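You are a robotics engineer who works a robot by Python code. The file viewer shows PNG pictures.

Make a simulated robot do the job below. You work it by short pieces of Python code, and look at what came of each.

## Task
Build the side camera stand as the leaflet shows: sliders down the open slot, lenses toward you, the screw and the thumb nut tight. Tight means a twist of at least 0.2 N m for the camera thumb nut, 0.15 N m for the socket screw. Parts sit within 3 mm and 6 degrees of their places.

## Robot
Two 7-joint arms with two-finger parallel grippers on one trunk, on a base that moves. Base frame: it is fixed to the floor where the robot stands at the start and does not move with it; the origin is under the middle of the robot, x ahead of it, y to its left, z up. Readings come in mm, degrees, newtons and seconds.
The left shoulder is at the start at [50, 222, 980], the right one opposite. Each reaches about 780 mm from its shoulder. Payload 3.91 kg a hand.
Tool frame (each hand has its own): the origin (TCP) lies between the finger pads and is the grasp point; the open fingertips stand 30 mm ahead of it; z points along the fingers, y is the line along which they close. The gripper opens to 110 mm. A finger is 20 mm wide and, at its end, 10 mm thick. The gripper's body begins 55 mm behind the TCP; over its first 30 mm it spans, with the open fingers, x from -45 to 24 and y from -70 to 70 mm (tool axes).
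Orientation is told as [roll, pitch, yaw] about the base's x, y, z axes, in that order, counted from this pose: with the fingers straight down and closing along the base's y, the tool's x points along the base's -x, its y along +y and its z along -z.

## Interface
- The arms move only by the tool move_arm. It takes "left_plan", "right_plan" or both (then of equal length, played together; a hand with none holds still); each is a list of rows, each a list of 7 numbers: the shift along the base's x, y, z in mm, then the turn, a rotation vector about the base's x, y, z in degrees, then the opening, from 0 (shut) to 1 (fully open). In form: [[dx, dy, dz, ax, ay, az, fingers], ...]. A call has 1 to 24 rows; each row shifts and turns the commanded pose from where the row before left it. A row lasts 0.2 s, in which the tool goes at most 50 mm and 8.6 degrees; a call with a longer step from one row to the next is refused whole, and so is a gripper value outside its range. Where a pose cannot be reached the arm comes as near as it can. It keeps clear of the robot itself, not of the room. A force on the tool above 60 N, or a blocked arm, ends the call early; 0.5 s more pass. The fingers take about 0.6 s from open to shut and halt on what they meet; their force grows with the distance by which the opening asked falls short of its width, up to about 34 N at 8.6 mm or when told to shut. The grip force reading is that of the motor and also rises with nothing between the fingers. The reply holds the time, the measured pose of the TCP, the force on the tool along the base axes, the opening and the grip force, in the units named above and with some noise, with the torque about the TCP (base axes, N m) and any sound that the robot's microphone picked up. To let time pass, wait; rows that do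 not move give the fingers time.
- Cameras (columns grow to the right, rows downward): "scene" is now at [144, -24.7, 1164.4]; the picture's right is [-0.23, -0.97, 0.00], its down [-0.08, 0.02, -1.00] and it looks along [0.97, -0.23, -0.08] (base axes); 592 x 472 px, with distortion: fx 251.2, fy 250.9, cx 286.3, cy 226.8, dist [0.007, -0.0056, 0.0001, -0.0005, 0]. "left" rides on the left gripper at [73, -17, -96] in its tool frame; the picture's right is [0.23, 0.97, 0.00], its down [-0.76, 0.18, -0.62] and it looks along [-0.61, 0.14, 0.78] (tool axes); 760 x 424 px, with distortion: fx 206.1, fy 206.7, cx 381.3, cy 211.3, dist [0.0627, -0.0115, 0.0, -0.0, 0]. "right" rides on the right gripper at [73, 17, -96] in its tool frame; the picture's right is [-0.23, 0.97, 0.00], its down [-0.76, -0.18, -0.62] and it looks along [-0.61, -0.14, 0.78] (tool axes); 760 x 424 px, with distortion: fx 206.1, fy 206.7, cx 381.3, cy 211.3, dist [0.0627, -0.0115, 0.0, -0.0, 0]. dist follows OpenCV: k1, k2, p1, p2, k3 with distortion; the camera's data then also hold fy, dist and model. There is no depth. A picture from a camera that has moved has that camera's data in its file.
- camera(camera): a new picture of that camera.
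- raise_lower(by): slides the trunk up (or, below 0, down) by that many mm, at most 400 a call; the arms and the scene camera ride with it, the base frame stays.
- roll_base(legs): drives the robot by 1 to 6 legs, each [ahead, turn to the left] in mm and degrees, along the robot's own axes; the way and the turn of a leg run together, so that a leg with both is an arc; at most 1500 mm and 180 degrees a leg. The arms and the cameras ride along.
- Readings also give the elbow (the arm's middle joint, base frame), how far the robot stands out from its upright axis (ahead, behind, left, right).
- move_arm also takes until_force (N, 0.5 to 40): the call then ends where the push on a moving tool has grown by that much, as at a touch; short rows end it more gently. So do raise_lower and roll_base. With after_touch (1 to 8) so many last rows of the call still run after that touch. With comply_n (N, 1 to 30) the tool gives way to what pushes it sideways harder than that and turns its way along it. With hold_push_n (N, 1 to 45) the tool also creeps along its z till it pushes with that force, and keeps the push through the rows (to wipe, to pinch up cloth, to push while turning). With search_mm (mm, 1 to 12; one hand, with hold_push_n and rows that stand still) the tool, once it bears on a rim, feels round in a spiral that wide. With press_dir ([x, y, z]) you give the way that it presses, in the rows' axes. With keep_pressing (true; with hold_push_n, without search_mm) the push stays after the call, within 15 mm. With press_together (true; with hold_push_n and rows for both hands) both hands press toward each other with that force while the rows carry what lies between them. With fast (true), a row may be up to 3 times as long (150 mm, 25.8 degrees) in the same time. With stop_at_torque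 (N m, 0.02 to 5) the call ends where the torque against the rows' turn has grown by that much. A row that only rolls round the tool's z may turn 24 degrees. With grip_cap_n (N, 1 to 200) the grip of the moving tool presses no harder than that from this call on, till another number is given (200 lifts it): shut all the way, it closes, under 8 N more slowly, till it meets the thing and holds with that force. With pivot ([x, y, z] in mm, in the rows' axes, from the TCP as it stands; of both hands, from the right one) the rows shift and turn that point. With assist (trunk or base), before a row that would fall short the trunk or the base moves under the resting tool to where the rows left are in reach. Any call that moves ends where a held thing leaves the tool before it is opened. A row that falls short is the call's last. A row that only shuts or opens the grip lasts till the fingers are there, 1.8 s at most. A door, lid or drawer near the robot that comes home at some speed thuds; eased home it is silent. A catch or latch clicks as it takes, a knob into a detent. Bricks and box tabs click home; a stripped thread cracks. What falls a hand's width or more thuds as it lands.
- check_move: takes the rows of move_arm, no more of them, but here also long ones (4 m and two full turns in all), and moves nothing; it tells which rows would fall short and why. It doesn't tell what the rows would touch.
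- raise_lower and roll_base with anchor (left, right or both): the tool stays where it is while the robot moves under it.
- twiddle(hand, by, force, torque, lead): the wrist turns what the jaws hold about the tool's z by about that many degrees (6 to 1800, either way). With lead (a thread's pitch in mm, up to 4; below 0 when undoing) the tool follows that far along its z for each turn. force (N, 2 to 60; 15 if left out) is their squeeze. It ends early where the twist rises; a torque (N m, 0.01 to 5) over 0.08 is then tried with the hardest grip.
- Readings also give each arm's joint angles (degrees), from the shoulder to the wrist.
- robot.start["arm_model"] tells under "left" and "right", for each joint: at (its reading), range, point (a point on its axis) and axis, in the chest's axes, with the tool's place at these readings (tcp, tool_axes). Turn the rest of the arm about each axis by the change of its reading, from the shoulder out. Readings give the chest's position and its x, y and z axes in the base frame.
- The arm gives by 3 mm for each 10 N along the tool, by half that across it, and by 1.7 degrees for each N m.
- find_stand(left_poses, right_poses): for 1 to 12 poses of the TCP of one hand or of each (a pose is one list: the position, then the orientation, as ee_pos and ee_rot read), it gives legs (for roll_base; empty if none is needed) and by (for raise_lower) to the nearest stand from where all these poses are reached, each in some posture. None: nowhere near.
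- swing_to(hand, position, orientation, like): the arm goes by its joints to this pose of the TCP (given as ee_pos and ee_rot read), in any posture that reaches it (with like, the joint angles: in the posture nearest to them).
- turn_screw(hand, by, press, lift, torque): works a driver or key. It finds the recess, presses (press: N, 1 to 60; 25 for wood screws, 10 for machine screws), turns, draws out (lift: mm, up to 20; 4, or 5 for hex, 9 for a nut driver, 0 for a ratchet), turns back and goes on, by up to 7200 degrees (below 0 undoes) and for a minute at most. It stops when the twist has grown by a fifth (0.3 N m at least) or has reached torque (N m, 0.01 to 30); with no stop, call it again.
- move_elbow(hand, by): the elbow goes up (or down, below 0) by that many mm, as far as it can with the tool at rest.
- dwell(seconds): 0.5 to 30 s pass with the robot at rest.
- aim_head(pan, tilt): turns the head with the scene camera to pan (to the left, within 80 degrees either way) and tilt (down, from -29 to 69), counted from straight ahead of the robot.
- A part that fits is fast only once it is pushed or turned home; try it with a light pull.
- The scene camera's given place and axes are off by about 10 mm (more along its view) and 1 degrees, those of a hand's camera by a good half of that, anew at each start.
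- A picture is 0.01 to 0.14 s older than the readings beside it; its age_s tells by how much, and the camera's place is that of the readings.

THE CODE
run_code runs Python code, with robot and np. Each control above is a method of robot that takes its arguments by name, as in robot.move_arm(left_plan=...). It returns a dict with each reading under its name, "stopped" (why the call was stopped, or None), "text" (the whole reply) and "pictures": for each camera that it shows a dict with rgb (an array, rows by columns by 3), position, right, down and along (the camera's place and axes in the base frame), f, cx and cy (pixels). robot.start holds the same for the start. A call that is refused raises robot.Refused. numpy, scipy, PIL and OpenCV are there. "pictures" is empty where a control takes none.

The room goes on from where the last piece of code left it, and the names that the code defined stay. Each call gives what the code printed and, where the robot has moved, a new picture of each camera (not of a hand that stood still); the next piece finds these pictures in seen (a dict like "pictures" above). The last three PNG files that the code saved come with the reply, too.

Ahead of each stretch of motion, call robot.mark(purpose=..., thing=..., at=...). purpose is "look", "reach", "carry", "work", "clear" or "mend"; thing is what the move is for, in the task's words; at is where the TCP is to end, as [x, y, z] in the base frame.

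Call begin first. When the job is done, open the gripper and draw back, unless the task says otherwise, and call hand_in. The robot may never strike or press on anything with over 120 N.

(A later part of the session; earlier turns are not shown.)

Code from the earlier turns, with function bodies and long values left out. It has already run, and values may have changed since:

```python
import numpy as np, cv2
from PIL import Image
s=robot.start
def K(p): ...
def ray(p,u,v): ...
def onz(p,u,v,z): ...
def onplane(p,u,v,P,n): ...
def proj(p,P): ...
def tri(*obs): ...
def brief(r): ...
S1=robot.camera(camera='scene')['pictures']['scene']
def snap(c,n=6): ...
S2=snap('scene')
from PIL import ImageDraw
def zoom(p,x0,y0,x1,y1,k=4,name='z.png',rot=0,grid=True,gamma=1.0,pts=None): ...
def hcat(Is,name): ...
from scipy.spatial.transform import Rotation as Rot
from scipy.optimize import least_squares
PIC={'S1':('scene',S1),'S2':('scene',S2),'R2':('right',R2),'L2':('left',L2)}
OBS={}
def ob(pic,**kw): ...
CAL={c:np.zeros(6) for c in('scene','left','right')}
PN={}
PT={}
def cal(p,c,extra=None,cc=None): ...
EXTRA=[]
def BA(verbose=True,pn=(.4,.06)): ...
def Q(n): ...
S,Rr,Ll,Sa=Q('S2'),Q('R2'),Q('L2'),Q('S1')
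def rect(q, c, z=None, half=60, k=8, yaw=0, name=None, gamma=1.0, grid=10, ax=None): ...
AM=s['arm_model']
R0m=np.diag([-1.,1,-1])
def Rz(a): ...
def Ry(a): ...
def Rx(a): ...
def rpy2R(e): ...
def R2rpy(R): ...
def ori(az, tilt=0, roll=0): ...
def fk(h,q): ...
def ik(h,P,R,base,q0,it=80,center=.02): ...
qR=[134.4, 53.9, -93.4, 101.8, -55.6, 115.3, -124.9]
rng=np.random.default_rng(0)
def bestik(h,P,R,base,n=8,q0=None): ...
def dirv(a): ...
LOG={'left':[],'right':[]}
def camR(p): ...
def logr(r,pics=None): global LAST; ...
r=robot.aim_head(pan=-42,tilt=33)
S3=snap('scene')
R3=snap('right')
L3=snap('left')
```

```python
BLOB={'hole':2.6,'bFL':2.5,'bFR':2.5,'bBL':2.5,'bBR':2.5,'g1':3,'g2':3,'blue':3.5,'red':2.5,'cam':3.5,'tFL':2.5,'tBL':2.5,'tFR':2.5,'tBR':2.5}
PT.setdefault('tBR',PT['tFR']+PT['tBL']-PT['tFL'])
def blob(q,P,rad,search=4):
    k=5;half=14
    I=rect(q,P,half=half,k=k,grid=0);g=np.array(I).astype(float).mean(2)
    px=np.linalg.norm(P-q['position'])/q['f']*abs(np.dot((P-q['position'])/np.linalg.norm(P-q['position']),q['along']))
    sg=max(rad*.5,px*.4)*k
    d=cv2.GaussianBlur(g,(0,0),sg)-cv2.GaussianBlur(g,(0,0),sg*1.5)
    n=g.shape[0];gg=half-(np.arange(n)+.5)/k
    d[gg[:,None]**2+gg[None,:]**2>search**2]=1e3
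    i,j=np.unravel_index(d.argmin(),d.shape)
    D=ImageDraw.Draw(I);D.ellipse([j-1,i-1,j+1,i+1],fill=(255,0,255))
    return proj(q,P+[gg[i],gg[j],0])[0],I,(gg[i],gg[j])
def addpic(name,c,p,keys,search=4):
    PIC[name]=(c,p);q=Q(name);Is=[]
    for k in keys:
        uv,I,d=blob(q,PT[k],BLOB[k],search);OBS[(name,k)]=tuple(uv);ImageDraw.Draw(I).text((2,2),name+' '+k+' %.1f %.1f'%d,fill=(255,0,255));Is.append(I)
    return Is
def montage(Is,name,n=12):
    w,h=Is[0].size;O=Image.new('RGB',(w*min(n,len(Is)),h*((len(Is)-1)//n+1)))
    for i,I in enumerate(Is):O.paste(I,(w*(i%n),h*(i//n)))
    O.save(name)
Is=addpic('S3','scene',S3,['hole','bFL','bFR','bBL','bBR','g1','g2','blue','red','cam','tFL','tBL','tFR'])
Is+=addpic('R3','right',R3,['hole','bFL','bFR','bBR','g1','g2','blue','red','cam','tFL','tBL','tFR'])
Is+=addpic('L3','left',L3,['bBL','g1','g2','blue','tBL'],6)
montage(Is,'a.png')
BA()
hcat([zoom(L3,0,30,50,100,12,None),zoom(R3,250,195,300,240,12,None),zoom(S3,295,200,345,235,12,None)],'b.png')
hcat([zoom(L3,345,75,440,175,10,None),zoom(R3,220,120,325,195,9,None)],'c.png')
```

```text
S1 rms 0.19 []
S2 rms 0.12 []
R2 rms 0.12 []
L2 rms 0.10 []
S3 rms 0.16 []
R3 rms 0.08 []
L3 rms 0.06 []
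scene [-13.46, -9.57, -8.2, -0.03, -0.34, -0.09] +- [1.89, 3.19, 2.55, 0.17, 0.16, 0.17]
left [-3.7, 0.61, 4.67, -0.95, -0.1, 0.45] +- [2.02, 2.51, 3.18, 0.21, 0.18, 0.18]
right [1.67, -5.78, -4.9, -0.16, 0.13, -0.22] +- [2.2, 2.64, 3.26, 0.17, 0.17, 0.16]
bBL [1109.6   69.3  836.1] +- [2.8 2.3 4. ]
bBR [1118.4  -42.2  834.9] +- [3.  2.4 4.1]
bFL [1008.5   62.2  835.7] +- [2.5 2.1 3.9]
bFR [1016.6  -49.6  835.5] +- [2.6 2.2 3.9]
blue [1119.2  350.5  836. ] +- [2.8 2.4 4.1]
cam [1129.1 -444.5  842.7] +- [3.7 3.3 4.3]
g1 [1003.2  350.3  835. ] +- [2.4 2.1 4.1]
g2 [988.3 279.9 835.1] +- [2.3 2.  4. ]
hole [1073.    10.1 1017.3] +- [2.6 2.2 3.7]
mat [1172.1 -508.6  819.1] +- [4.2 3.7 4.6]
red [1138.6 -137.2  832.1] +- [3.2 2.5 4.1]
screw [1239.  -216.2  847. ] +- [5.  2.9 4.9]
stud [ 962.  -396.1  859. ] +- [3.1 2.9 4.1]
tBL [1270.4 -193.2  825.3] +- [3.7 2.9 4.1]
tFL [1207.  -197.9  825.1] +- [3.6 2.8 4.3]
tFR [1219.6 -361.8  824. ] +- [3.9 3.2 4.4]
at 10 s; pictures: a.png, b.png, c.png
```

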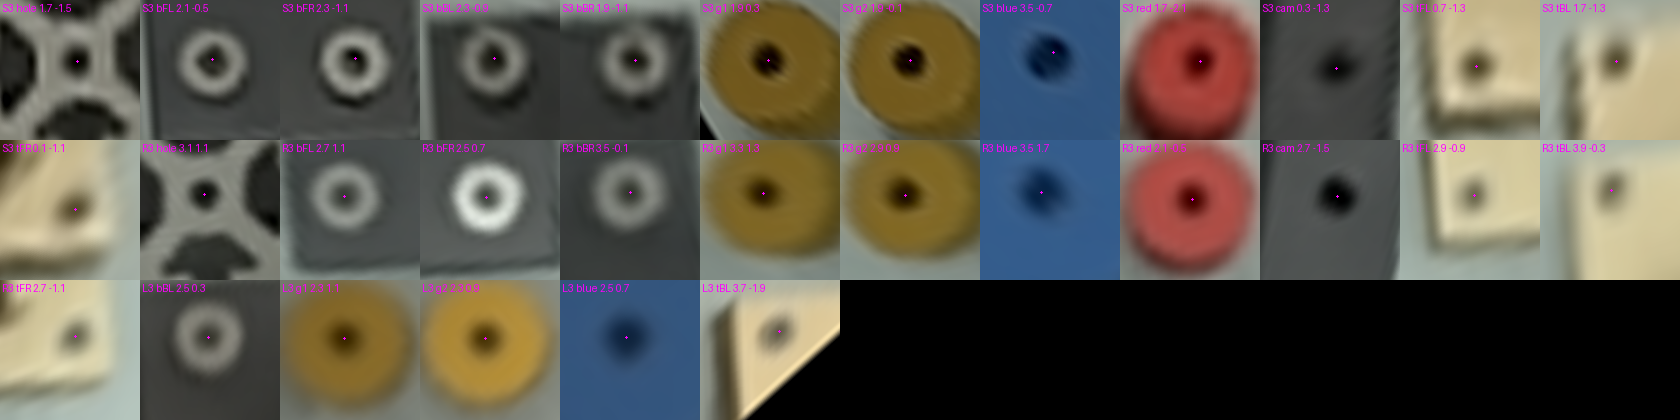

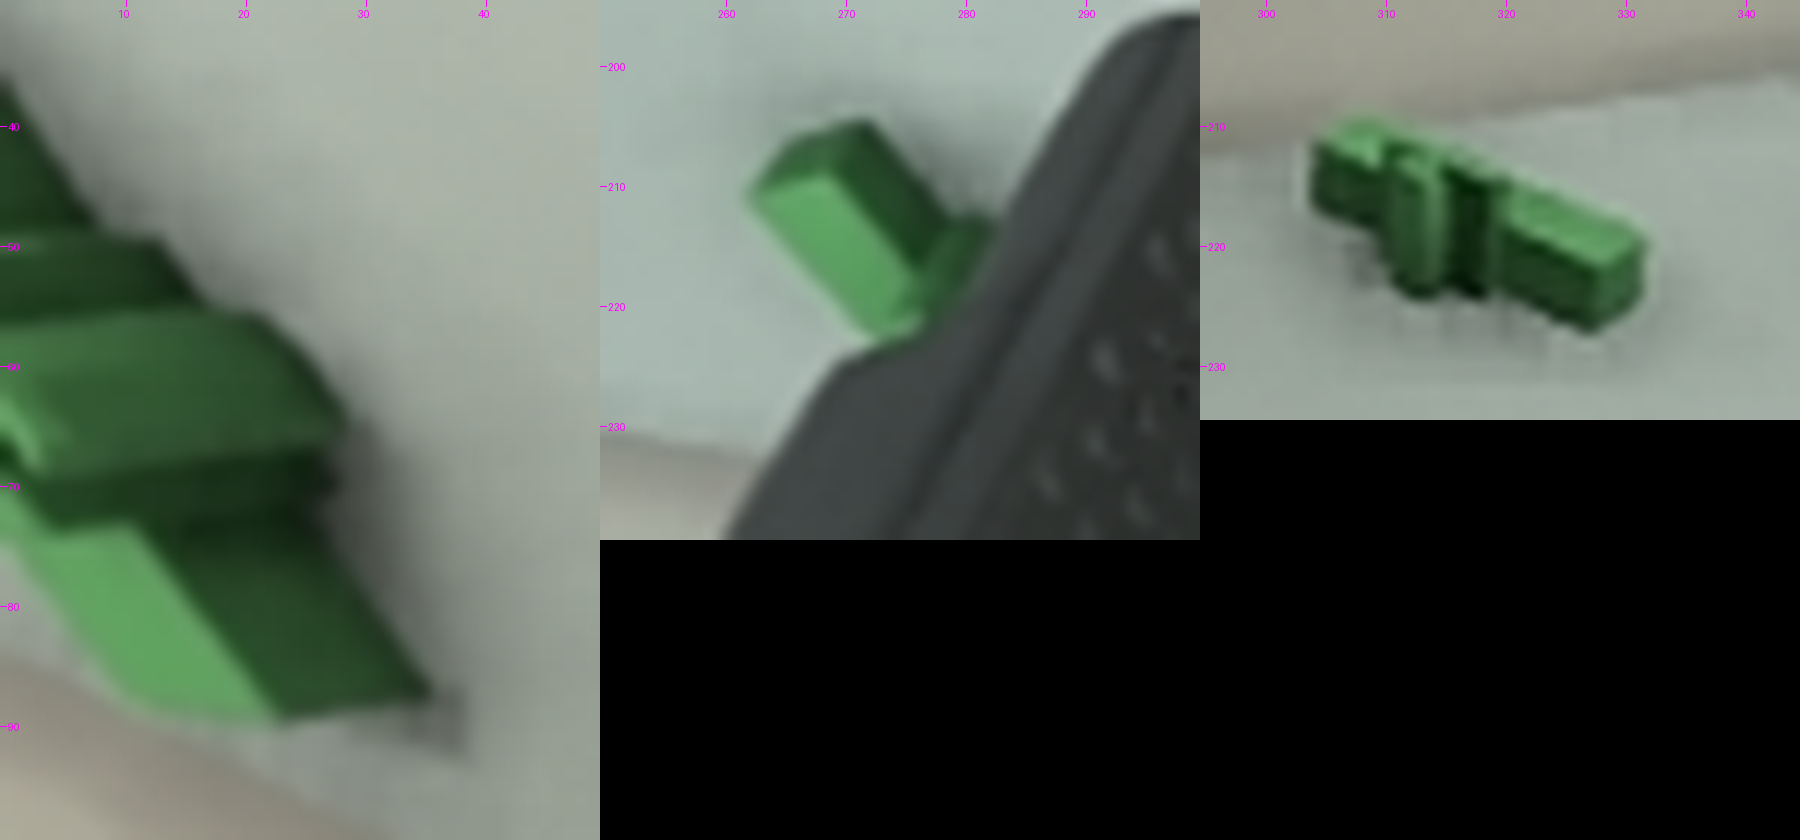

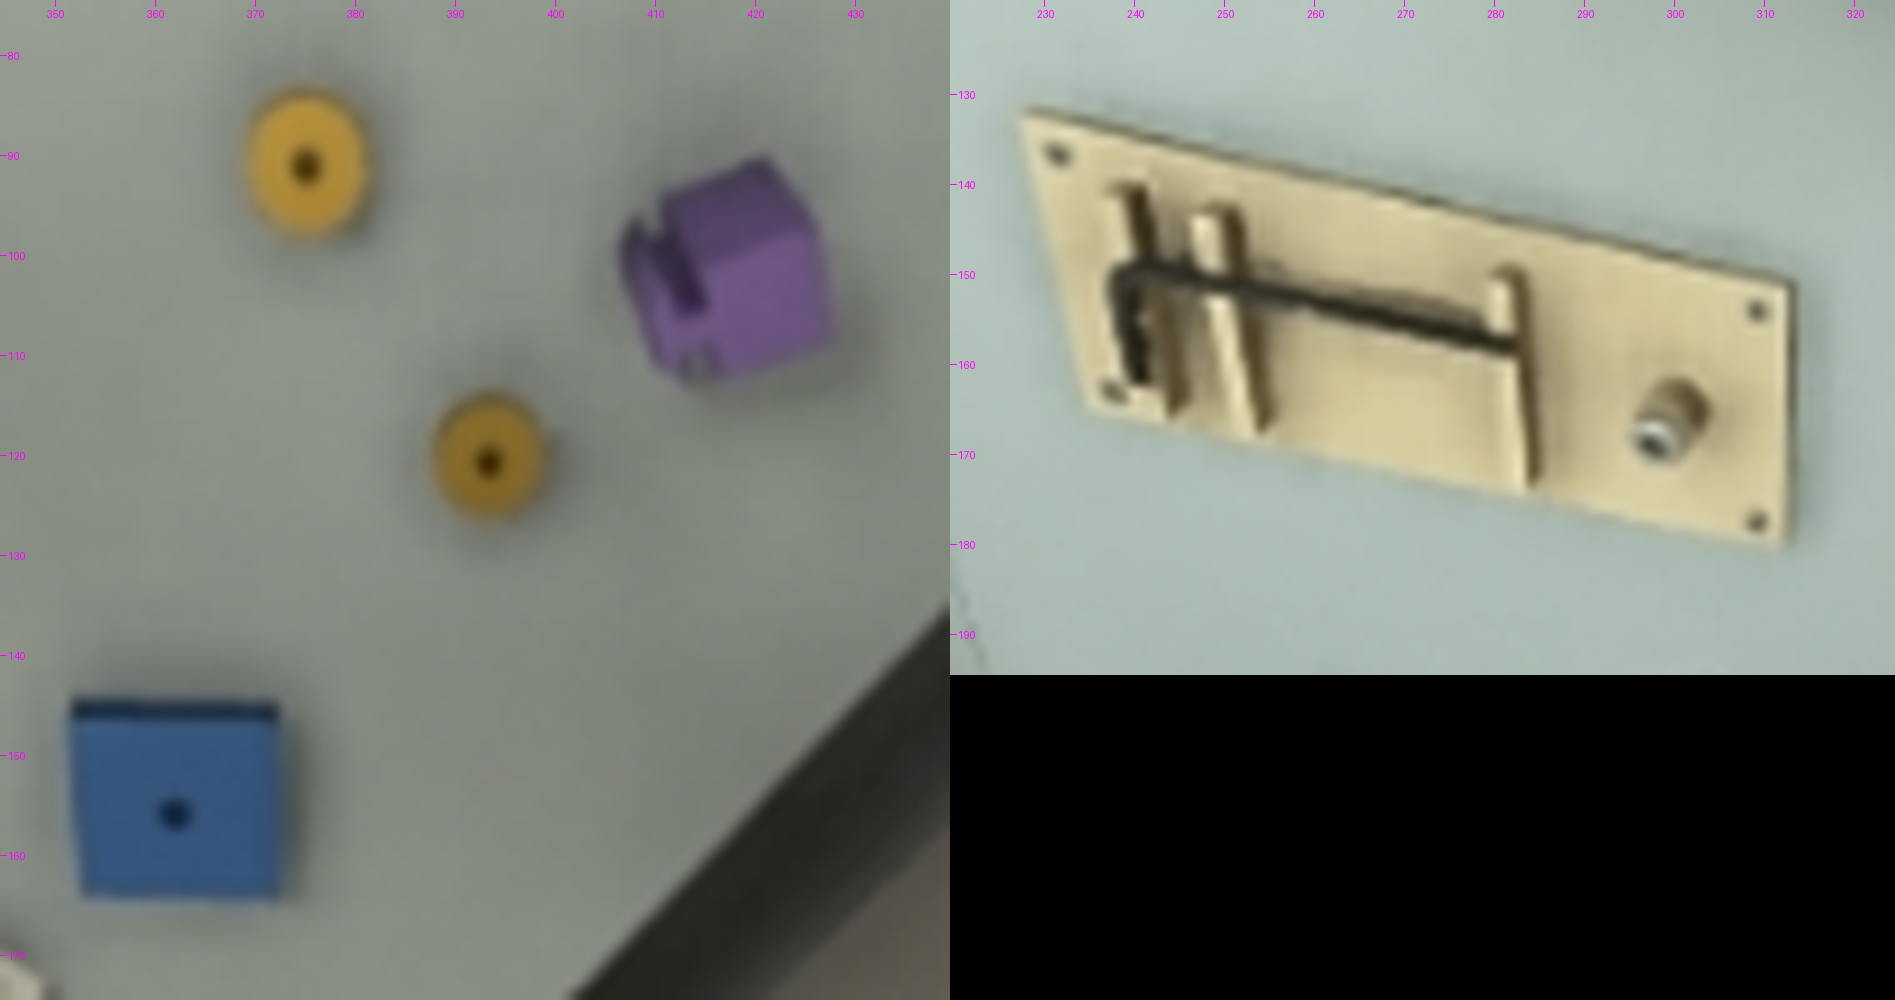

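```python
S,Rr,Ll=Q('S3'),Q('R3'),Q('L3')
a=tri((Rr,268.3,209),(S,327.5,221.5));b=tri((Rr,271.8,204.3),(S,327.2,227.3));c=tri((Ll,22.8,89.5),(S,303.8,211.5));d=tri((Ll,36,87.7),(S,303.8,217));e=tri((Rr,261.5,210.8),(S,331.8,219.5))
print(a,b,c,d,e)
v=c[0]+d[0]-a[0]-b[0];print(np.degrees(np.arctan2(v[1],v[0])),np.linalg.norm(v)/2)
LA=np.array([1236.5,-478,820]);LU=np.array([1390.5,-469,1079.7])-LA;LR=np.array([1268,-899,820])-LA
def leaf(q,u=.5,v=.5,half=215,k=4):return rect(q,LA+LU*v+LR*u,half=half,k=k,ax=(LU/np.linalg.norm(LU),-LR/np.linalg.norm(LR)),grid=0)
hcat([leaf(Rr,.3,.5,160,3),leaf(S,.35,.5,160,3)],'a.png')
```

```text
(array([1391.7, -284.8,  842.7]), [1.1, 1.1]) (array([1392.7, -285.5,  819.8]), [0.4, 0.4]) (array([1469.5, -226.6,  843.8]), [0.7, 0.7]) (array([1473.2, -228.4,  819.6]), [0.6, 0.6]) (array([1408.2, -305.1,  837.9]), [0.4, 0.4])
36.080484522952446 97.89101255859731
at 10 s; pictures: a.png
```

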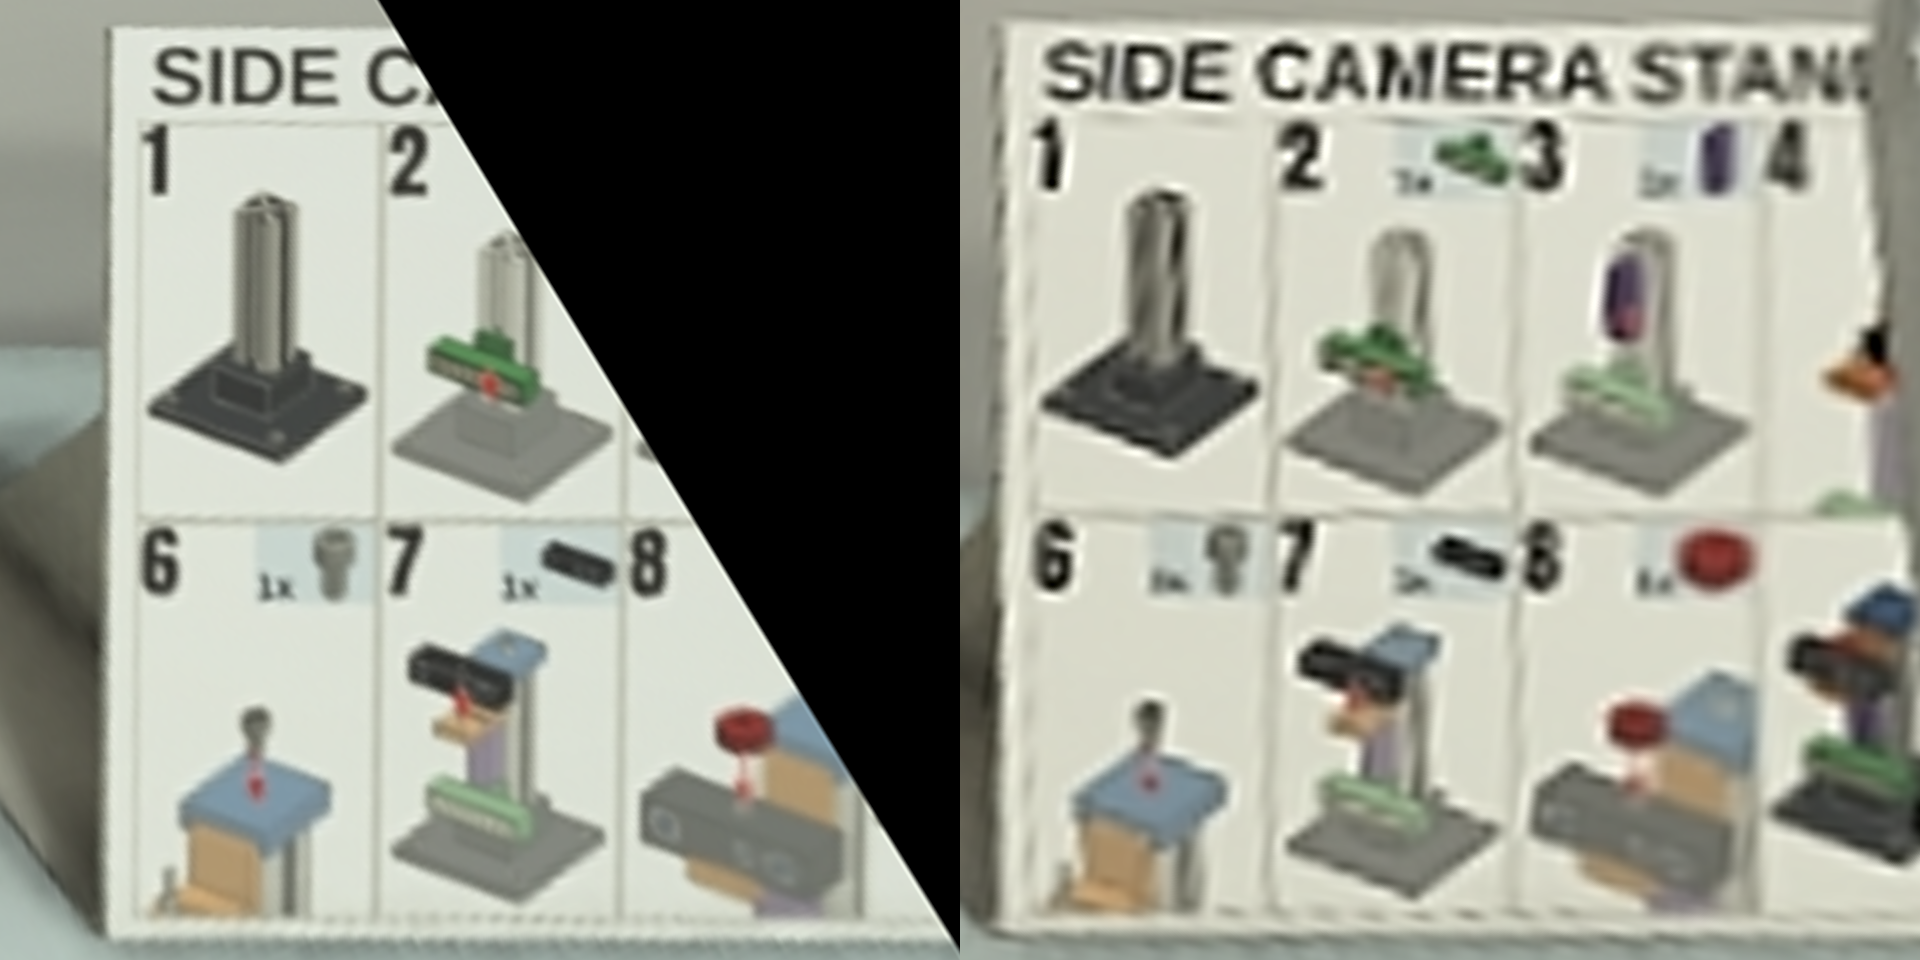

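```python
def basepose(r=None):
    r=r or LAST;a=np.array(r['chest axes'][0]);return np.r_[r['chest position'],np.degrees(np.arctan2(a[1],a[0]))]
def toolpose(h,p=None):
    p=p or robot.camera(camera=h)['pictures'][h];Rc=camR(p)
    t=np.mean([a for a,_ in LOG[h]],0);R=Rot.from_matrix([b for _,b in LOG[h]]).mean().as_matrix()
    return np.array(p['position'])+Rc@t,Rc@R
Rg=ori(36,30);tip=np.array([1437.9,-264.8,828])-33*dirv(36);Pg=tip-30*Rg[:,2];Ppre=Pg-55*Rg[:,2]
b=basepose()
for q0 in([63,54,-53,40,-98,62,152],[70,60,-80,45,-60,60,130],[50,44,-10,31,-140,75,134]):
    q,ep,er,el=ik('right',Ppre,Rg,b,q0);print(q,ep,er,el)
qg=ik('right',Ppre,Rg,b,[70,60,-80,45,-60,60,130])[0]
qc=np.array(LAST['right_joint angles'])
for f in np.linspace(0,1,9):
    p,R,pts,_=fk('right',qc+(qg-qc)*f);B=Rz(b[3]);print(B@p+b[:3],np.round(B@R[:,2],2).tolist(),B@pts[3]+b[:3],B@pts[5]+b[:3])
```

```text
[ 61.7  65.4 -49.2  43.3 -91.5  66.5 144.3] 0.016506608611977072 0.0029601759344800157 [1011.2 -364.1 1064.7]
[ 79.   68.3 -84.2  43.3 -71.9  59.  143. ] 0.015975357863274517 0.002999770854544362 [1012.8 -368.9 1096.1]
[  49.9   52.9   -2.9   43.3 -126.    80.   139.5] 0.012293427086662576 0.0021311708889520694 [1017.6 -328.8 1017.8]
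[1040.5  -74.5 1195.5] [-0.0, 0.0, -1.0] [1002.3 -327.8 1252. ] [1040.5  -74.7 1385.5]
[1084.  -57. 1179.] [-0.08, 0.17, -0.98] [1013.1 -328.5 1230.3] [1099.2  -88.5 1365.8]
[1133.5  -49.3 1156.8] [-0.11, 0.31, -0.94] [1020.9 -330.6 1208.3] [1154.5 -108.8 1336.1]
[1187.   -54.  1127.3] [-0.09, 0.43, -0.9] [1025.8 -334.1 1186.5] [1203.9 -136.  1297.9]
[1240.8  -73.3 1089.8] [-0.02, 0.51, -0.86] [1027.9 -338.9 1165.4] [1245.1 -170.1 1253.2]
[1290.8 -108.6 1045.3] [0.08, 0.54, -0.84] [1027.4 -345.  1145.4] [1276.2 -210.9 1204.8]
[1332.5 -160.5  996.3] [0.19, 0.51, -0.84] [1024.5 -352.1 1127. ] [1295.9 -257.8 1155.4]
[1362.2 -228.1  946.8] [0.31, 0.43, -0.85] [1019.5 -360.2 1110.5] [1303.8 -309.6 1108.2]
[1376.8 -309.2  901.6] [0.4, 0.29, -0.87] [1012.8 -368.9 1096.1] [1299.9 -365.  1066.1]
at 10 s; pictures: none, as the robot has not moved
```

```python
GR={'left':1.,'right':1.}
from scipy.ndimage import uniform_filter1d
from scipy.spatial.transform import Slerp
def plan(h,wps,grip=None,v=42,w=8.2,n=None,start=None,gfrac=(0,.6),smooth=2.0):
    P,R=start or toolpose(h);Ps=[P];Rs=[R];T=[0]
    for wp in wps:
        p=np.array(wp[0],float);r=Rs[-1] if wp[1] is None else wp[1];vv=wp[2] if len(wp)>2 else v
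        T.append(T[-1]+max(np.linalg.norm(p-Ps[-1])/vv,np.degrees(Rot.from_matrix(r@Rs[-1].T).magnitude())/w,1e-3));Ps.append(p);Rs.append(r)
    T=np.array(T);Ps=np.array(Ps);sl=Slerp(T,Rot.from_matrix(Rs))
    sm=min(smooth,T[-1]);N=n or max(1,int(np.ceil(T[-1]+sm)))
    g0=GR[h];g1=g0 if grip is None else grip;rows=[];pp,rp=P,Rot.from_matrix(R)
    for i in range(1,N+1):
        t=np.clip((T[-1]+sm)*i/N-np.linspace(0,sm,21),0,T[-1])
        p=np.array([np.interp(t,T,Ps[:,k]).mean() for k in range(3)]);r=sl(t).mean()
        f=np.clip((i/N-gfrac[0])/(gfrac[1]-gfrac[0]),0,1)
        rows.append([float(x) for x in list(p-pp)+list(np.degrees((r*rp.inv()).as_rotvec()))+[g0+(g1-g0)*f]]);pp,rp=p,r
    return rows
def show(r,hs):
    for h in hs:
        P,R=toolpose(h)
        print(h,'P',P,'rpy',np.round(R2rpy(R),2).tolist(),'F',r[h+'_wrist_force'],'M',r[h+'_moment'],'gap',r[h+'_finger_gap'],'grip',r[h+'_grasp_force'],'q',np.round(r[h+'_joint angles']).astype(int).tolist())
    known=('time','left_','right_','trunk','robot x','stands','chest','head')
    ex=[l for l in r['text'].split('\n') if not l.startswith(known) or 'mean' in l]
    if r['stopped'] or ex:print('   ',r['stopped'],ex)
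def run(plans,quiet=False,**kw):
    N=len(next(iter(plans.values())));k=int(np.ceil(N/24));m=int(np.ceil(N/k))
    for i in range(0,N,m):
        r=robot.move_arm(**{h+'_plan':p[i:i+m] for h,p in plans.items()},**kw)
        for h,p in plans.items():GR[h]=p[i:i+m][-1][6]
        if r['stopped']:break
    logr(r)
    if not quiet:show(r,plans)
    return r
def go(h,wps,grip=None,v=42,w=8.2,gfrac=(0,.6),smooth=2.,**kw):return run({h:plan(h,wps,grip,v,w,gfrac=gfrac,smooth=smooth)},**kw)
def go2(L,R,gl=None,gr=None,**kw):
    n=max(len(plan('left',L)),len(plan('right',R)))
    return run({'left':plan('left',L,gl,n=n),'right':plan('right',R,gr,n=n)},**kw)
def chk(h,wps,start=None):
    rows=plan(h,wps,n=24,start=start);print(robot.check_move(**{h+'_plan':rows})['text'])
W=[([1150,-170,1130],ori(36,0,-124)),([1260,-260,1040],ori(36,12,-242)),(Ppre,Rg)]
chk('right',W)
```

```text
every row is in reach
at 10 s; pictures: scene
```

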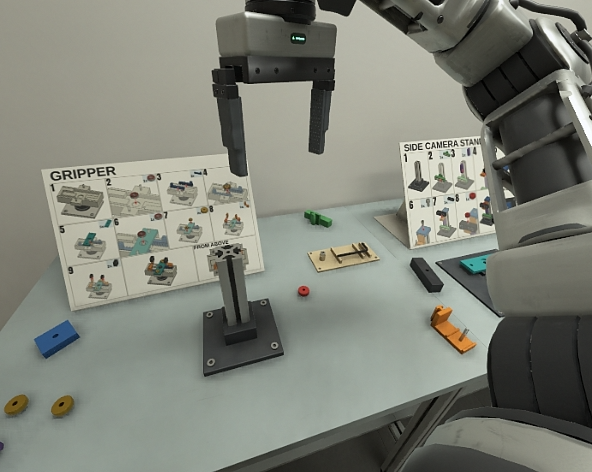

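```python
robot.mark(purpose="reach",thing="green slider",at=Pg.tolist())
rows=plan('right',W,0.42);n=len(rows)//2;print(len(rows))
r=run({'right':rows[:n]});R4=snap('right',3);Image.fromarray(R4['rgb']).save('a.png')
if not r['stopped']:
    r=run({'right':rows[n:]});R5=snap('right');S5=snap('scene');print(Ppre,R2rpy(Rg))
```

```text
46
right P [1205.1 -215.  1084.4] rpy [-3.83, 6.1, -147.72] F [0.7, -0.3, -0.6] M [0.02, -0.02, 0.03] gap 56.8 grip 0.1 q [142, 73, -127, 87, -74, 98, 9]
    None ["right joints allow a turn about the tool's z of: [160.0, -180.0]"]
right P [1375.6 -308.   900.9] rpy [-0.02, -30.19, 35.83] F [-0.5, -0.4, -0.1] M [0.0, -0.02, -0.01] gap 45.0 grip 0.0 q [98, 68, -120, 45, -52, 52, 140]
    None ["right joints allow a turn about the tool's z of: [40.0, -310.0]"]
[1376.8 -309.2  901.6] [ -0. -30.  36.]
at 20 s; pictures: scene, right, a.png
```

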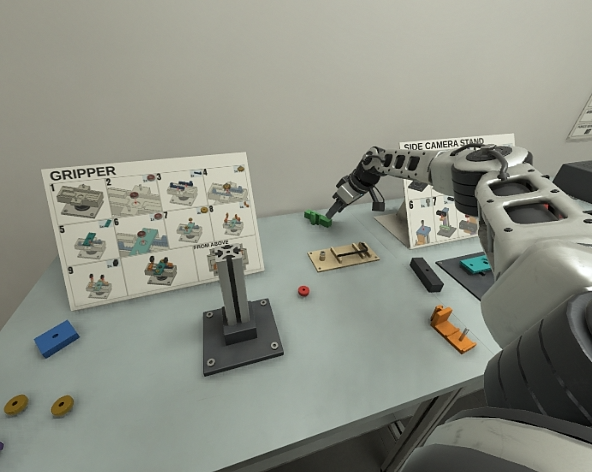

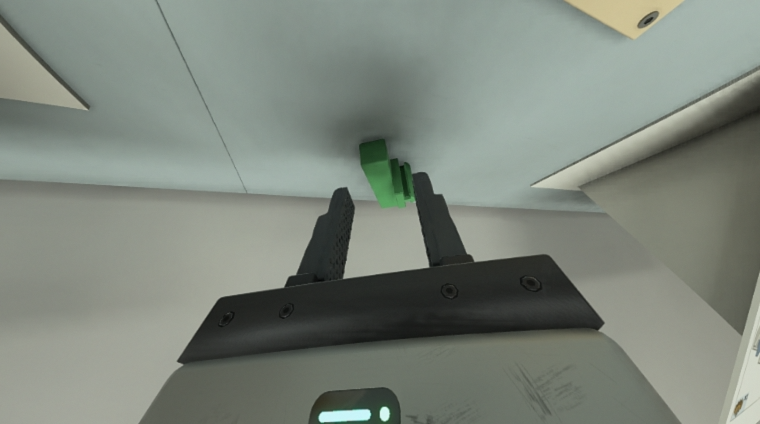

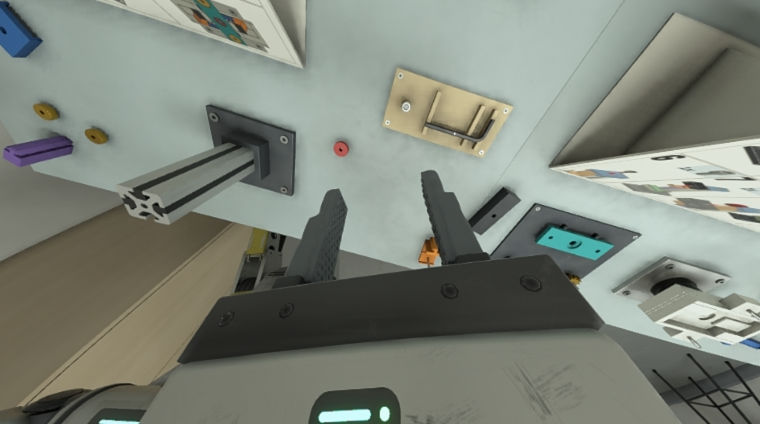

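```python
Is=addpic('R4','right',R4,['hole','bFR','bBR','bBL','g1','g2','red','cam','tFL','tBL','tFR','tBR'],7)
PIC['R5']=('right',R5)
montage(Is,'a.png')
hcat([zoom(R5,325,130,450,225,9,None,gamma=.7),zoom(R5,630,0,670,40,12,None)],'b.png')
hcat([zoom(R3,275,185,325,235,10,None,gamma=.6),zoom(R3,450,150,500,200,10,None,gamma=.6),zoom(R4,375,55,525,165,6,None)],'c.png')
```

```text
at 20 s; pictures: a.png, b.png, c.png
```

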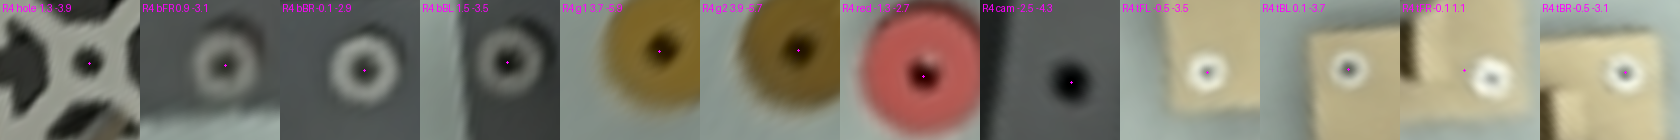

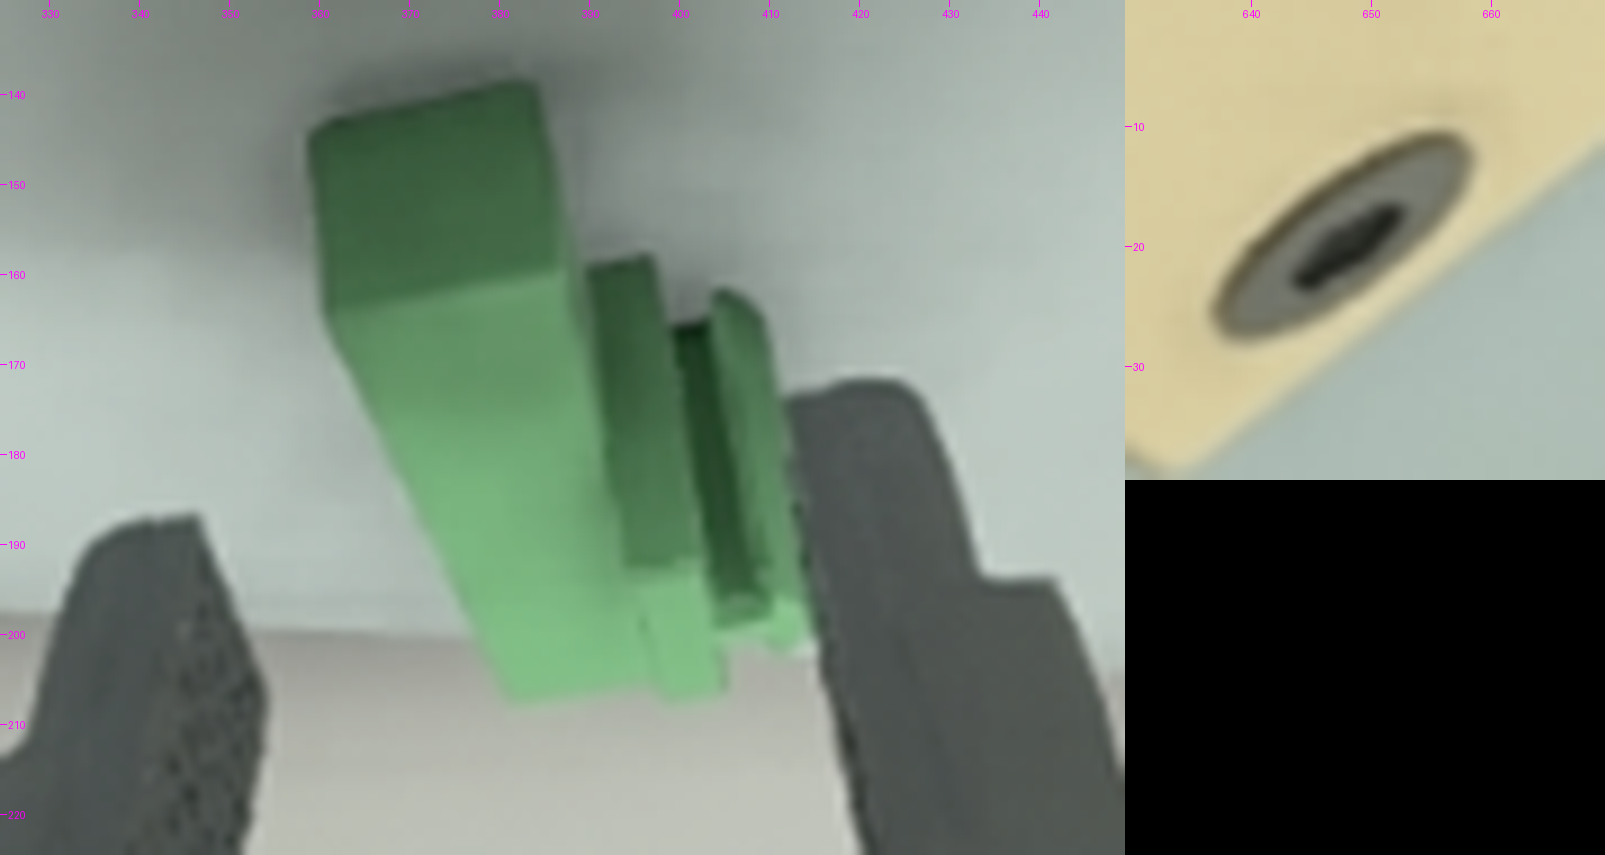

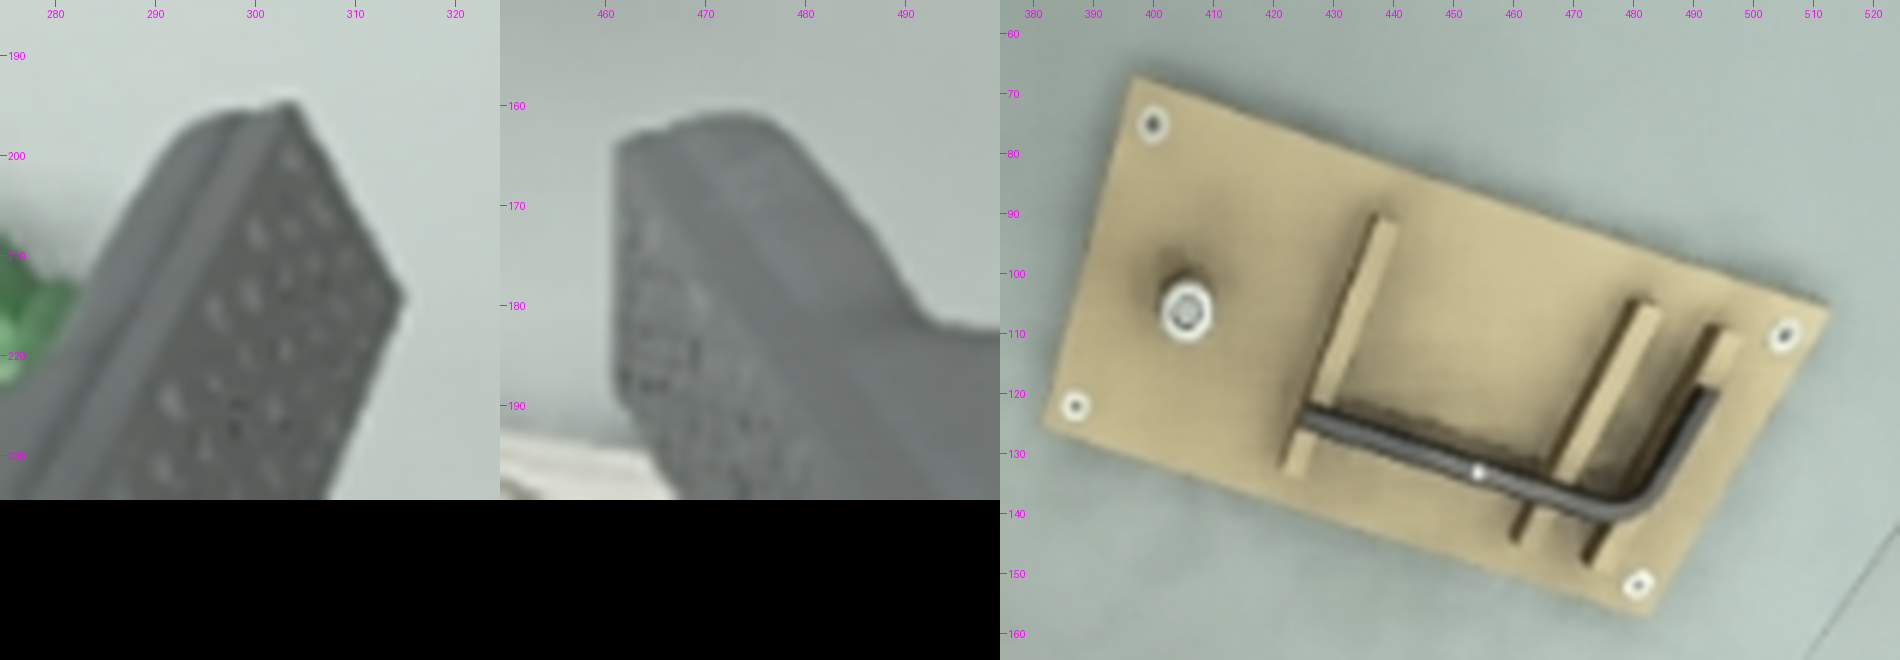

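```python
ob('R4',tFR=(480.8,151.9),screw=(405.6,106.4));del OBS[('R4','red')]
ob('R5',tBL=(648.1,20.1,.8));ob('R3',screw=(297.7,168.7))
BA()
def tool2w(h,p,X):
    P,R=toolpose(h,p);return P+np.array(X,float)@R.T
FR=[([10,-55,30],(304,194.3)),([-10,-55,30],(315.2,214.3)),([10,55,30],(460.8,163.8)),([-10,55,30],(460.8,189.3)),([10,-22.5,30],(346.8,186.5)),([-10,-22.5,30],(354.5,207.5)),([10,22.5,30],(411.3,173.8))]
print(proj(cal(R3,'right'),tool2w('right',R3,[a for a,_ in FR]))-np.array([b for _,b in FR]))
print({k:np.round(v,2).tolist() for k,v in PN.items()})
hcat([zoom(L3,275,130,325,185,12,None,gamma=.6),zoom(L3,450,170,500,220,12,None,gamma=.6)],'c.png')
```

```text
S1 rms 0.21 []
S2 rms 0.12 []
R2 rms 0.15 []
L2 rms 0.10 []
S3 rms 0.16 []
R3 rms 0.10 []
L3 rms 0.05 []
R4 rms 0.08 []
R5 rms 0.01 []
scene [-12.83, -8.69, -8.71, 0.09, -0.24, -0.13] +- [1.2, 2.38, 1.25, 0.14, 0.11, 0.11]
left [-3.82, 0.37, 4.19, -1.0, -0.29, 0.49] +- [1.08, 1.87, 1.72, 0.17, 0.11, 0.1]
right [0.99, -6.58, -5.34, -0.27, -0.0, -0.21] +- [0.48, 1.56, 1.34, 0.09, 0.07, 0.09]
bBL [1110.4   67.7  835.9] +- [0.7 0.6 2.1]
bBR [1118.2  -44.   835.7] +- [0.6 0.6 2.2]
bFL [1009.    60.6  835.2] +- [0.7 0.7 2.2]
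bFR [1016.8  -51.3  835.6] +- [0.5 0.5 2.1]
blue [1120.9  349.5  834.9] +- [1.1 1.2 2.2]
cam [1127.7 -445.5  845. ] +- [0.7 0.7 2.2]
g1 [1004.6  349.6  833.6] +- [1.  1.  2.2]
g2 [989.5 279.1 833.6] +- [0.9 0.9 2.2]
hole [1073.3    8.6 1017. ] +- [0.5 0.6 2. ]
mat [1170.6 -509.9  821.4] +- [1.6 1.5 2.6]
red [1138.6 -139.2  832.7] +- [1.  0.6 2.3]
screw [1239.7 -217.9  847.7] +- [0.6 0.6 2.2]
stud [ 961.1 -397.4  860.4] +- [0.8 0.9 2.4]
tBL [1270.2 -195.4  826.3] +- [0.5 0.6 2. ]
tBR [1281.9 -359.6  825.6] +- [0.7 0.9 2.4]
tFL [1206.4 -200.   826.4] +- [0.6 0.6 2.2]
tFR [1218.1 -363.3  826.3] +- [0.7 0.6 2.2]
[[-0.  -0. ]
 [ 0.4  0.6]
 [-1.5 -0.8]
 [-1.8 -0.8]
 [-0.3 -0.6]
 [ 0.6  0.1]
 [-1.8 -0.6]]
{'S1': [0.02, 0.14, -0.29, -0.01, -0.02, -0.01], 'S2': [0.08, -0.22, 0.37, -0.02, 0.01, 0.01], 'R2': [0.06, 0.08, 0.12, -0.03, -0.01, 0.03], 'L2': [-0.01, 0.0, -0.01, -0.01, -0.0, 0.0], 'S3': [-0.23, -0.02, -0.12, 0.03, 0.0, -0.0], 'R3': [-0.02, -0.1, -0.23, 0.03, -0.02, 0.02], 'L3': [-0.04, 0.0, 0.03, -0.01, -0.0, 0.01], 'R4': [-0.02, -0.05, 0.06, -0.01, 0.04, -0.06], 'R5': [-0.01, -0.0, 0.01, -0.0, -0.0, -0.0]}
at 20 s; pictures: c.png
```

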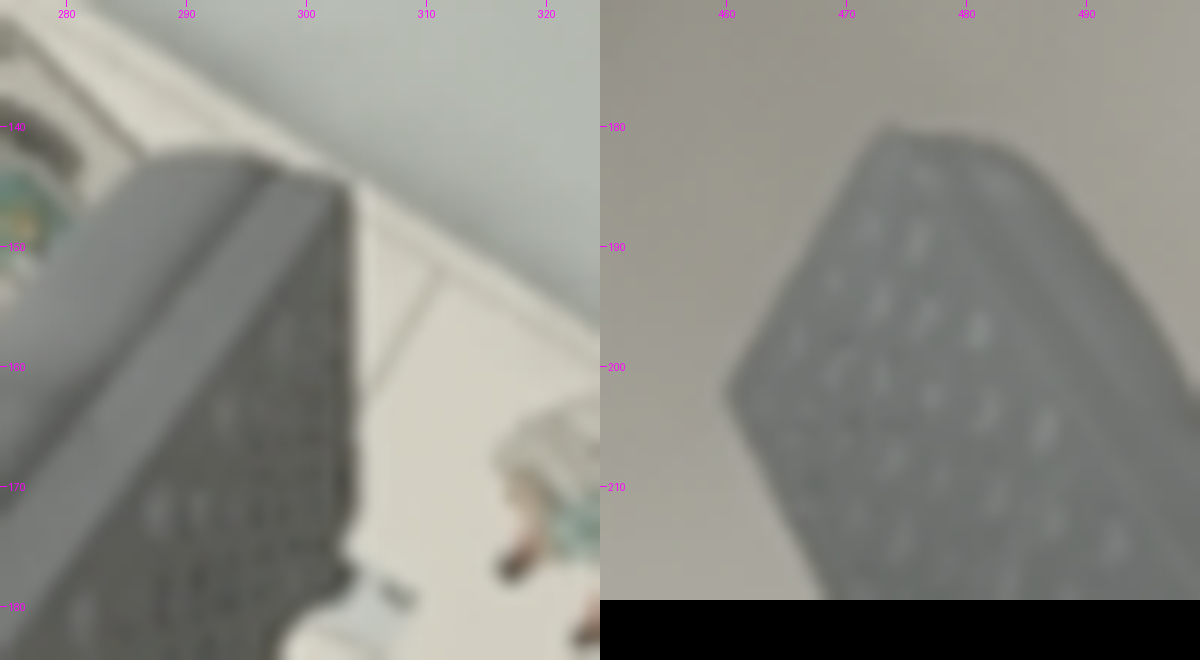

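```python
FL=[([10,-55,30],(304,144.6)),([-10,-55,30],(304.4,172.3)),([10,55,30],(472.8,179.8)),([-10,55,30],(459.6,202))]
def fing(C,P):
    o=[]
    for h,p,F in(('right',R3,FR),('left',L3,FL)):
        o+=list(((proj(cal(p,h,None,C[h]),tool2w(h,p,[a for a,_ in F]))-np.array([b for _,b in F]))/.8).ravel())
    return o
EXTRA[:]=[fing]
BA(pn=(.25,.04));print(np.round(fing(CAL,PT),1))
q=Q('R5');ZT=821.5
def loc(P,c,yaw):return Rz(yaw).T@(np.array(P)-c)
gc=np.array([1437.9,-264.8,ZT])
for n,uv,z in[('bar b front',(359,143.5),0),('bar b back',(384.2,138.2),0),('carr b',(397,157.7),0),('neck b',(403.2,165),0),('head b',(403.5,161.5),0),('head tip b',(409.3,164.5),0),('bar t f',(360.5,164.7),22),('bar t b',(387.5,159.7),22),('far t f',(381,207.8),22),('carr t',(402,191.7),36),('carr t f',(393.8,192.8),36),('carr t far',(405.3,206.5),36),('carr t far f',(398,207.7),36)]:
    print(n,loc(onz(q,*uv,ZT+z),gc,126))
print(tri((Q('R3'),271.8,204.3),(Q('S3'),327.2,227.3),(q,384.2,138.2)),tri((Q('R3'),268.3,209),(Q('S3'),327.5,221.5),(q,387.5,159.7)))
```

```text
S1 rms 0.22 []
S2 rms 0.12 []
R2 rms 0.17 []
L2 rms 0.13 []
S3 rms 0.16 []
R3 rms 0.10 []
L3 rms 0.06 []
R4 rms 0.12 []
R5 rms 0.37 []
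scene [-12.48, -8.24, -7.4, 0.06, -0.28, -0.14] +- [0.96, 1.27, 0.69, 0.11, 0.09, 0.08]
left [-5.15, 0.69, 5.92, -0.86, -0.21, 0.49] +- [0.37, 0.41, 0.56, 0.09, 0.08, 0.06]
right [0.62, -7.0, -4.26, -0.25, 0.03, -0.24] +- [0.26, 0.3, 0.42, 0.06, 0.05, 0.06]
bBL [1110.5   67.5  835. ] +- [0.5 0.4 0.7]
bBR [1118.4  -44.1  834.8] +- [0.5 0.4 0.8]
bFL [1009.2   60.3  834.4] +- [0.6 0.5 1. ]
bFR [1017.1  -51.4  834.6] +- [0.4 0.4 0.8]
blue [1120.6  348.9  834.1] +- [0.9 0.9 1. ]
cam [1128.1 -445.2  843.9] +- [0.5 0.6 0.9]
g1 [1004.6  349.2  832.7] +- [0.7 0.7 0.8]
g2 [989.6 278.7 832.7] +- [0.6 0.6 0.8]
hole [1073.5    8.4 1016. ] +- [0.4 0.3 0.5]
mat [1171.4 -510.1  819.6] +- [1.5 1.5 1.7]
red [1138.9 -139.2  831.5] +- [0.9 0.5 1.3]
screw [1239.9 -217.8  846.7] +- [0.4 0.5 1. ]
stud [ 961.8 -397.7  859. ] +- [0.6 0.8 1.2]
tBL [1270.6 -195.2  825.1] +- [0.3 0.4 0.7]
tBR [1282.1 -359.4  824.5] +- [0.5 0.8 1.5]
tFL [1206.6 -199.9  825.5] +- [0.4 0.4 0.9]
tFR [1218.3 -363.   825.2] +- [0.5 0.5 1. ]
[-0.3  0.6  0.3  1.5 -0.6 -0.5 -1.1 -0.3 -0.1 -0.2  0.9  0.9 -1.5 -0.2
  0.2 -0.5  0.5  1.3 -1.1 -1.2 -1.5  0.2]
bar b front [-13.2  53.1   0. ]
bar b back [ 8.8 52.4  0. ]
carr b [15.8 21.8  0. ]
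neck b [20.5  7.1  0. ]
head b [21.4 13.2  0. ]
head tip b [26.7  5.7  0. ]
bar t f [-13.3  54.1  22. ]
bar t b [ 9. 53. 22.]
far t f [-15.8 -42.6  22. ]
carr t [15.2 19.6 36. ]
carr t f [ 7.7 20.5 36. ]
carr t far [ 14.9 -17.9  36. ]
carr t far f [  6.9 -17.6  36. ]
(array([1392.1, -287.6,  820.2]), [0.5, 0.6, 0.3]) (array([1392.1, -287.3,  842.1]), [1.1, 1.3, 0.4])
at 20 s; pictures: none, as the robot has not moved
```

```python
ZT=820.
def fitm(par,prior,obs,pose=lambda p:(np.array([p['X'],p['Y'],p['Z']]),Rz(p['A'])),verbose=True):
    ks=list(par)
    def res(x):
        p=dict(zip(ks,x));c,R=pose(p);r=[]
        for o in obs:
            q,e,uv=o[:3];w=o[3] if len(o)>3 else .5
            r+=list((proj(q,c+R@np.array(eval(e,{'np':np},p),float))[0]-uv)/w)
        return np.array(r+[(p[k]-par[k])/sg for k,sg in prior.items()])
    o=least_squares(res,[par[k] for k in ks],loss='soft_l1',f_scale=2,x_scale='jac');sd=np.sqrt(np.diag(np.linalg.pinv(o.jac.T@o.jac)))
    if verbose:
        print(', '.join('%s %.2f(%.2f)'%a for a in zip(ks,o.x,sd)));print('res',np.round(res(o.x)[:2*len(obs)],1).reshape(-1,2).tolist())
    return dict(zip(ks,o.x))
q5,q3,l3,s3=Q('R5'),Q('R3'),Q('L3'),Q('S3')
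gp=fitm(dict(X=1428,Y=-252,Z=820,A=126,t=8,b=22,L=50,h=22,W=20,H=38,n=3.5,nl=5.3,hw=8.5),dict(Z=.6),[
(q5,'-t-b,L,0',(358.5,143.3)),(q5,'-t,L,0',(384.3,138)),(q5,'0,W,0',(397,157.6)),(q5,'nl,n,0',(403.2,165)),(q5,'nl,hw,0',(403.5,161.3)),(q5,'-t-b,L,h',(360.3,164.9)),(q5,'-t,L,h',(387.7,159.7)),(q5,'-t-b,-L,h',(380.8,208.2)),(q5,'0,W,H',(402.2,191.5)),(q5,'-t,W,H',(393.7,192.9)),(q5,'0,-W,H',(405.4,206.7)),(q5,'-t,-W,H',(397.9,207.9)),
(q3,'-t,L,0',(271.8,204.1)),(q3,'-t,L,h',(268.3,208.8)),(q3,'-t-b,L,h',(261.3,210.8)),(s3,'-t,L,0',(327.2,227.4)),(s3,'-t,L,h',(327.5,221.5)),(s3,'-t-b,L,h',(331.9,219.5)),(s3,'-t,-L,h',(303.6,211.5)),
(l3,'-t,-L,h',(22.8,89.7),1),(l3,'-t,-L,0',(36.2,87.8),1),(l3,'0,W,0',(12.7,49.3),1),(l3,'0,-W,0',(28.3,70.8),1)])
def box(x0,x1,y0,y1,z0,z1):return prism([(x0,y0),(x1,y0),(x1,y1),(x0,y1)],z0,z1)
def prism(pl,z0,z1):
    E=[]
    for a,b in zip(pl,pl[1:]+pl[:1]):E+=[((*a,z0),(*b,z0)),((*a,z1),(*b,z1)),((*a,z0),(*a,z1))]
    return E
def circ(x,y,z,r,n=20):
    a=np.linspace(0,2*np.pi,n+1);p=[(x+r*np.cos(t),y+r*np.sin(t),z) for t in a];return list(zip(p,p[1:]))
def overlay(q,models,win=None,k=9,gamma=.7,pad=12):
    if win is None:
        uv=np.vstack([proj(q,c+np.array(E,float).reshape(-1,3)@R.T) for E,c,R in models]);H,W_=q['rgb'].shape[:2]
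        win=(int(max(0,uv[:,0].min()-pad)),int(max(0,uv[:,1].min()-pad)),int(min(W_,uv[:,0].max()+pad)),int(min(H,uv[:,1].max()+pad)))
    if k>100:k=max(1,k//max(win[2]-win[0],win[3]-win[1]))
    I=zoom(q,*win,k,None,gamma=gamma);D=ImageDraw.Draw(I)
    for (E,c,R),col in zip(models,[(255,0,0),(0,255,255),(255,255,0),(255,0,255)]*3):
        for a,b in E:
            uv=(proj(q,c+np.linspace(a,b,5)@R.T)-win[:2]+.5)*k;D.line([tuple(x) for x in uv],fill=col)
    return I
def tee(z0,z1,n=3.3,nl=5.3,hw=8.5,e=11):return prism([(0,n),(nl,n),(nl,hw),(nl+1.3,hw),(e,4),(e,-4),(nl+1.3,-hw),(nl,-hw),(nl,-n),(0,-n)],z0,z1)
p=gp;GM=box(-p['t']-p['b'],-p['t'],-p['L'],p['L'],0,p['h'])+box(-p['t'],0,-p['W'],p['W'],0,p['H'])+tee(0,p['H'])
m=[(GM,np.array([p['X'],p['Y'],p['Z']]),Rz(p['A']))]
hcat([overlay(q5,m),overlay(l3,m,(0,30,50,100),11),overlay(s3,m,k=10)],'a.png')
```

```text
X 1428.60(0.45), Y -252.74(0.34), Z 819.66(0.36), A 124.33(0.29), t 7.98(0.39), b 22.84(0.36), L 49.87(0.43), h 21.95(0.40), W 18.93(0.48), H 37.65(0.43), n 3.95(1.11), nl 5.50(0.50), hw 10.59(1.06)
res [[-0.1, 0.2], [-0.0, -0.0], [0.1, -0.0], [0.8, -0.1], [-0.7, 0.1], [0.2, 0.0], [-0.7, -0.2], [0.1, 0.1], [0.7, 0.0], [0.7, 0.2], [-0.6, -0.2], [-0.0, -0.2], [0.6, 0.2], [0.9, 0.4], [0.2, 0.3], [0.3, 0.3], [0.9, 0.6], [0.4, -0.7], [1.1, -0.6], [0.2, 0.6], [-0.2, 0.2], [-0.7, -0.7], [-0.4, 0.6]]
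at 20 s; pictures: a.png
```

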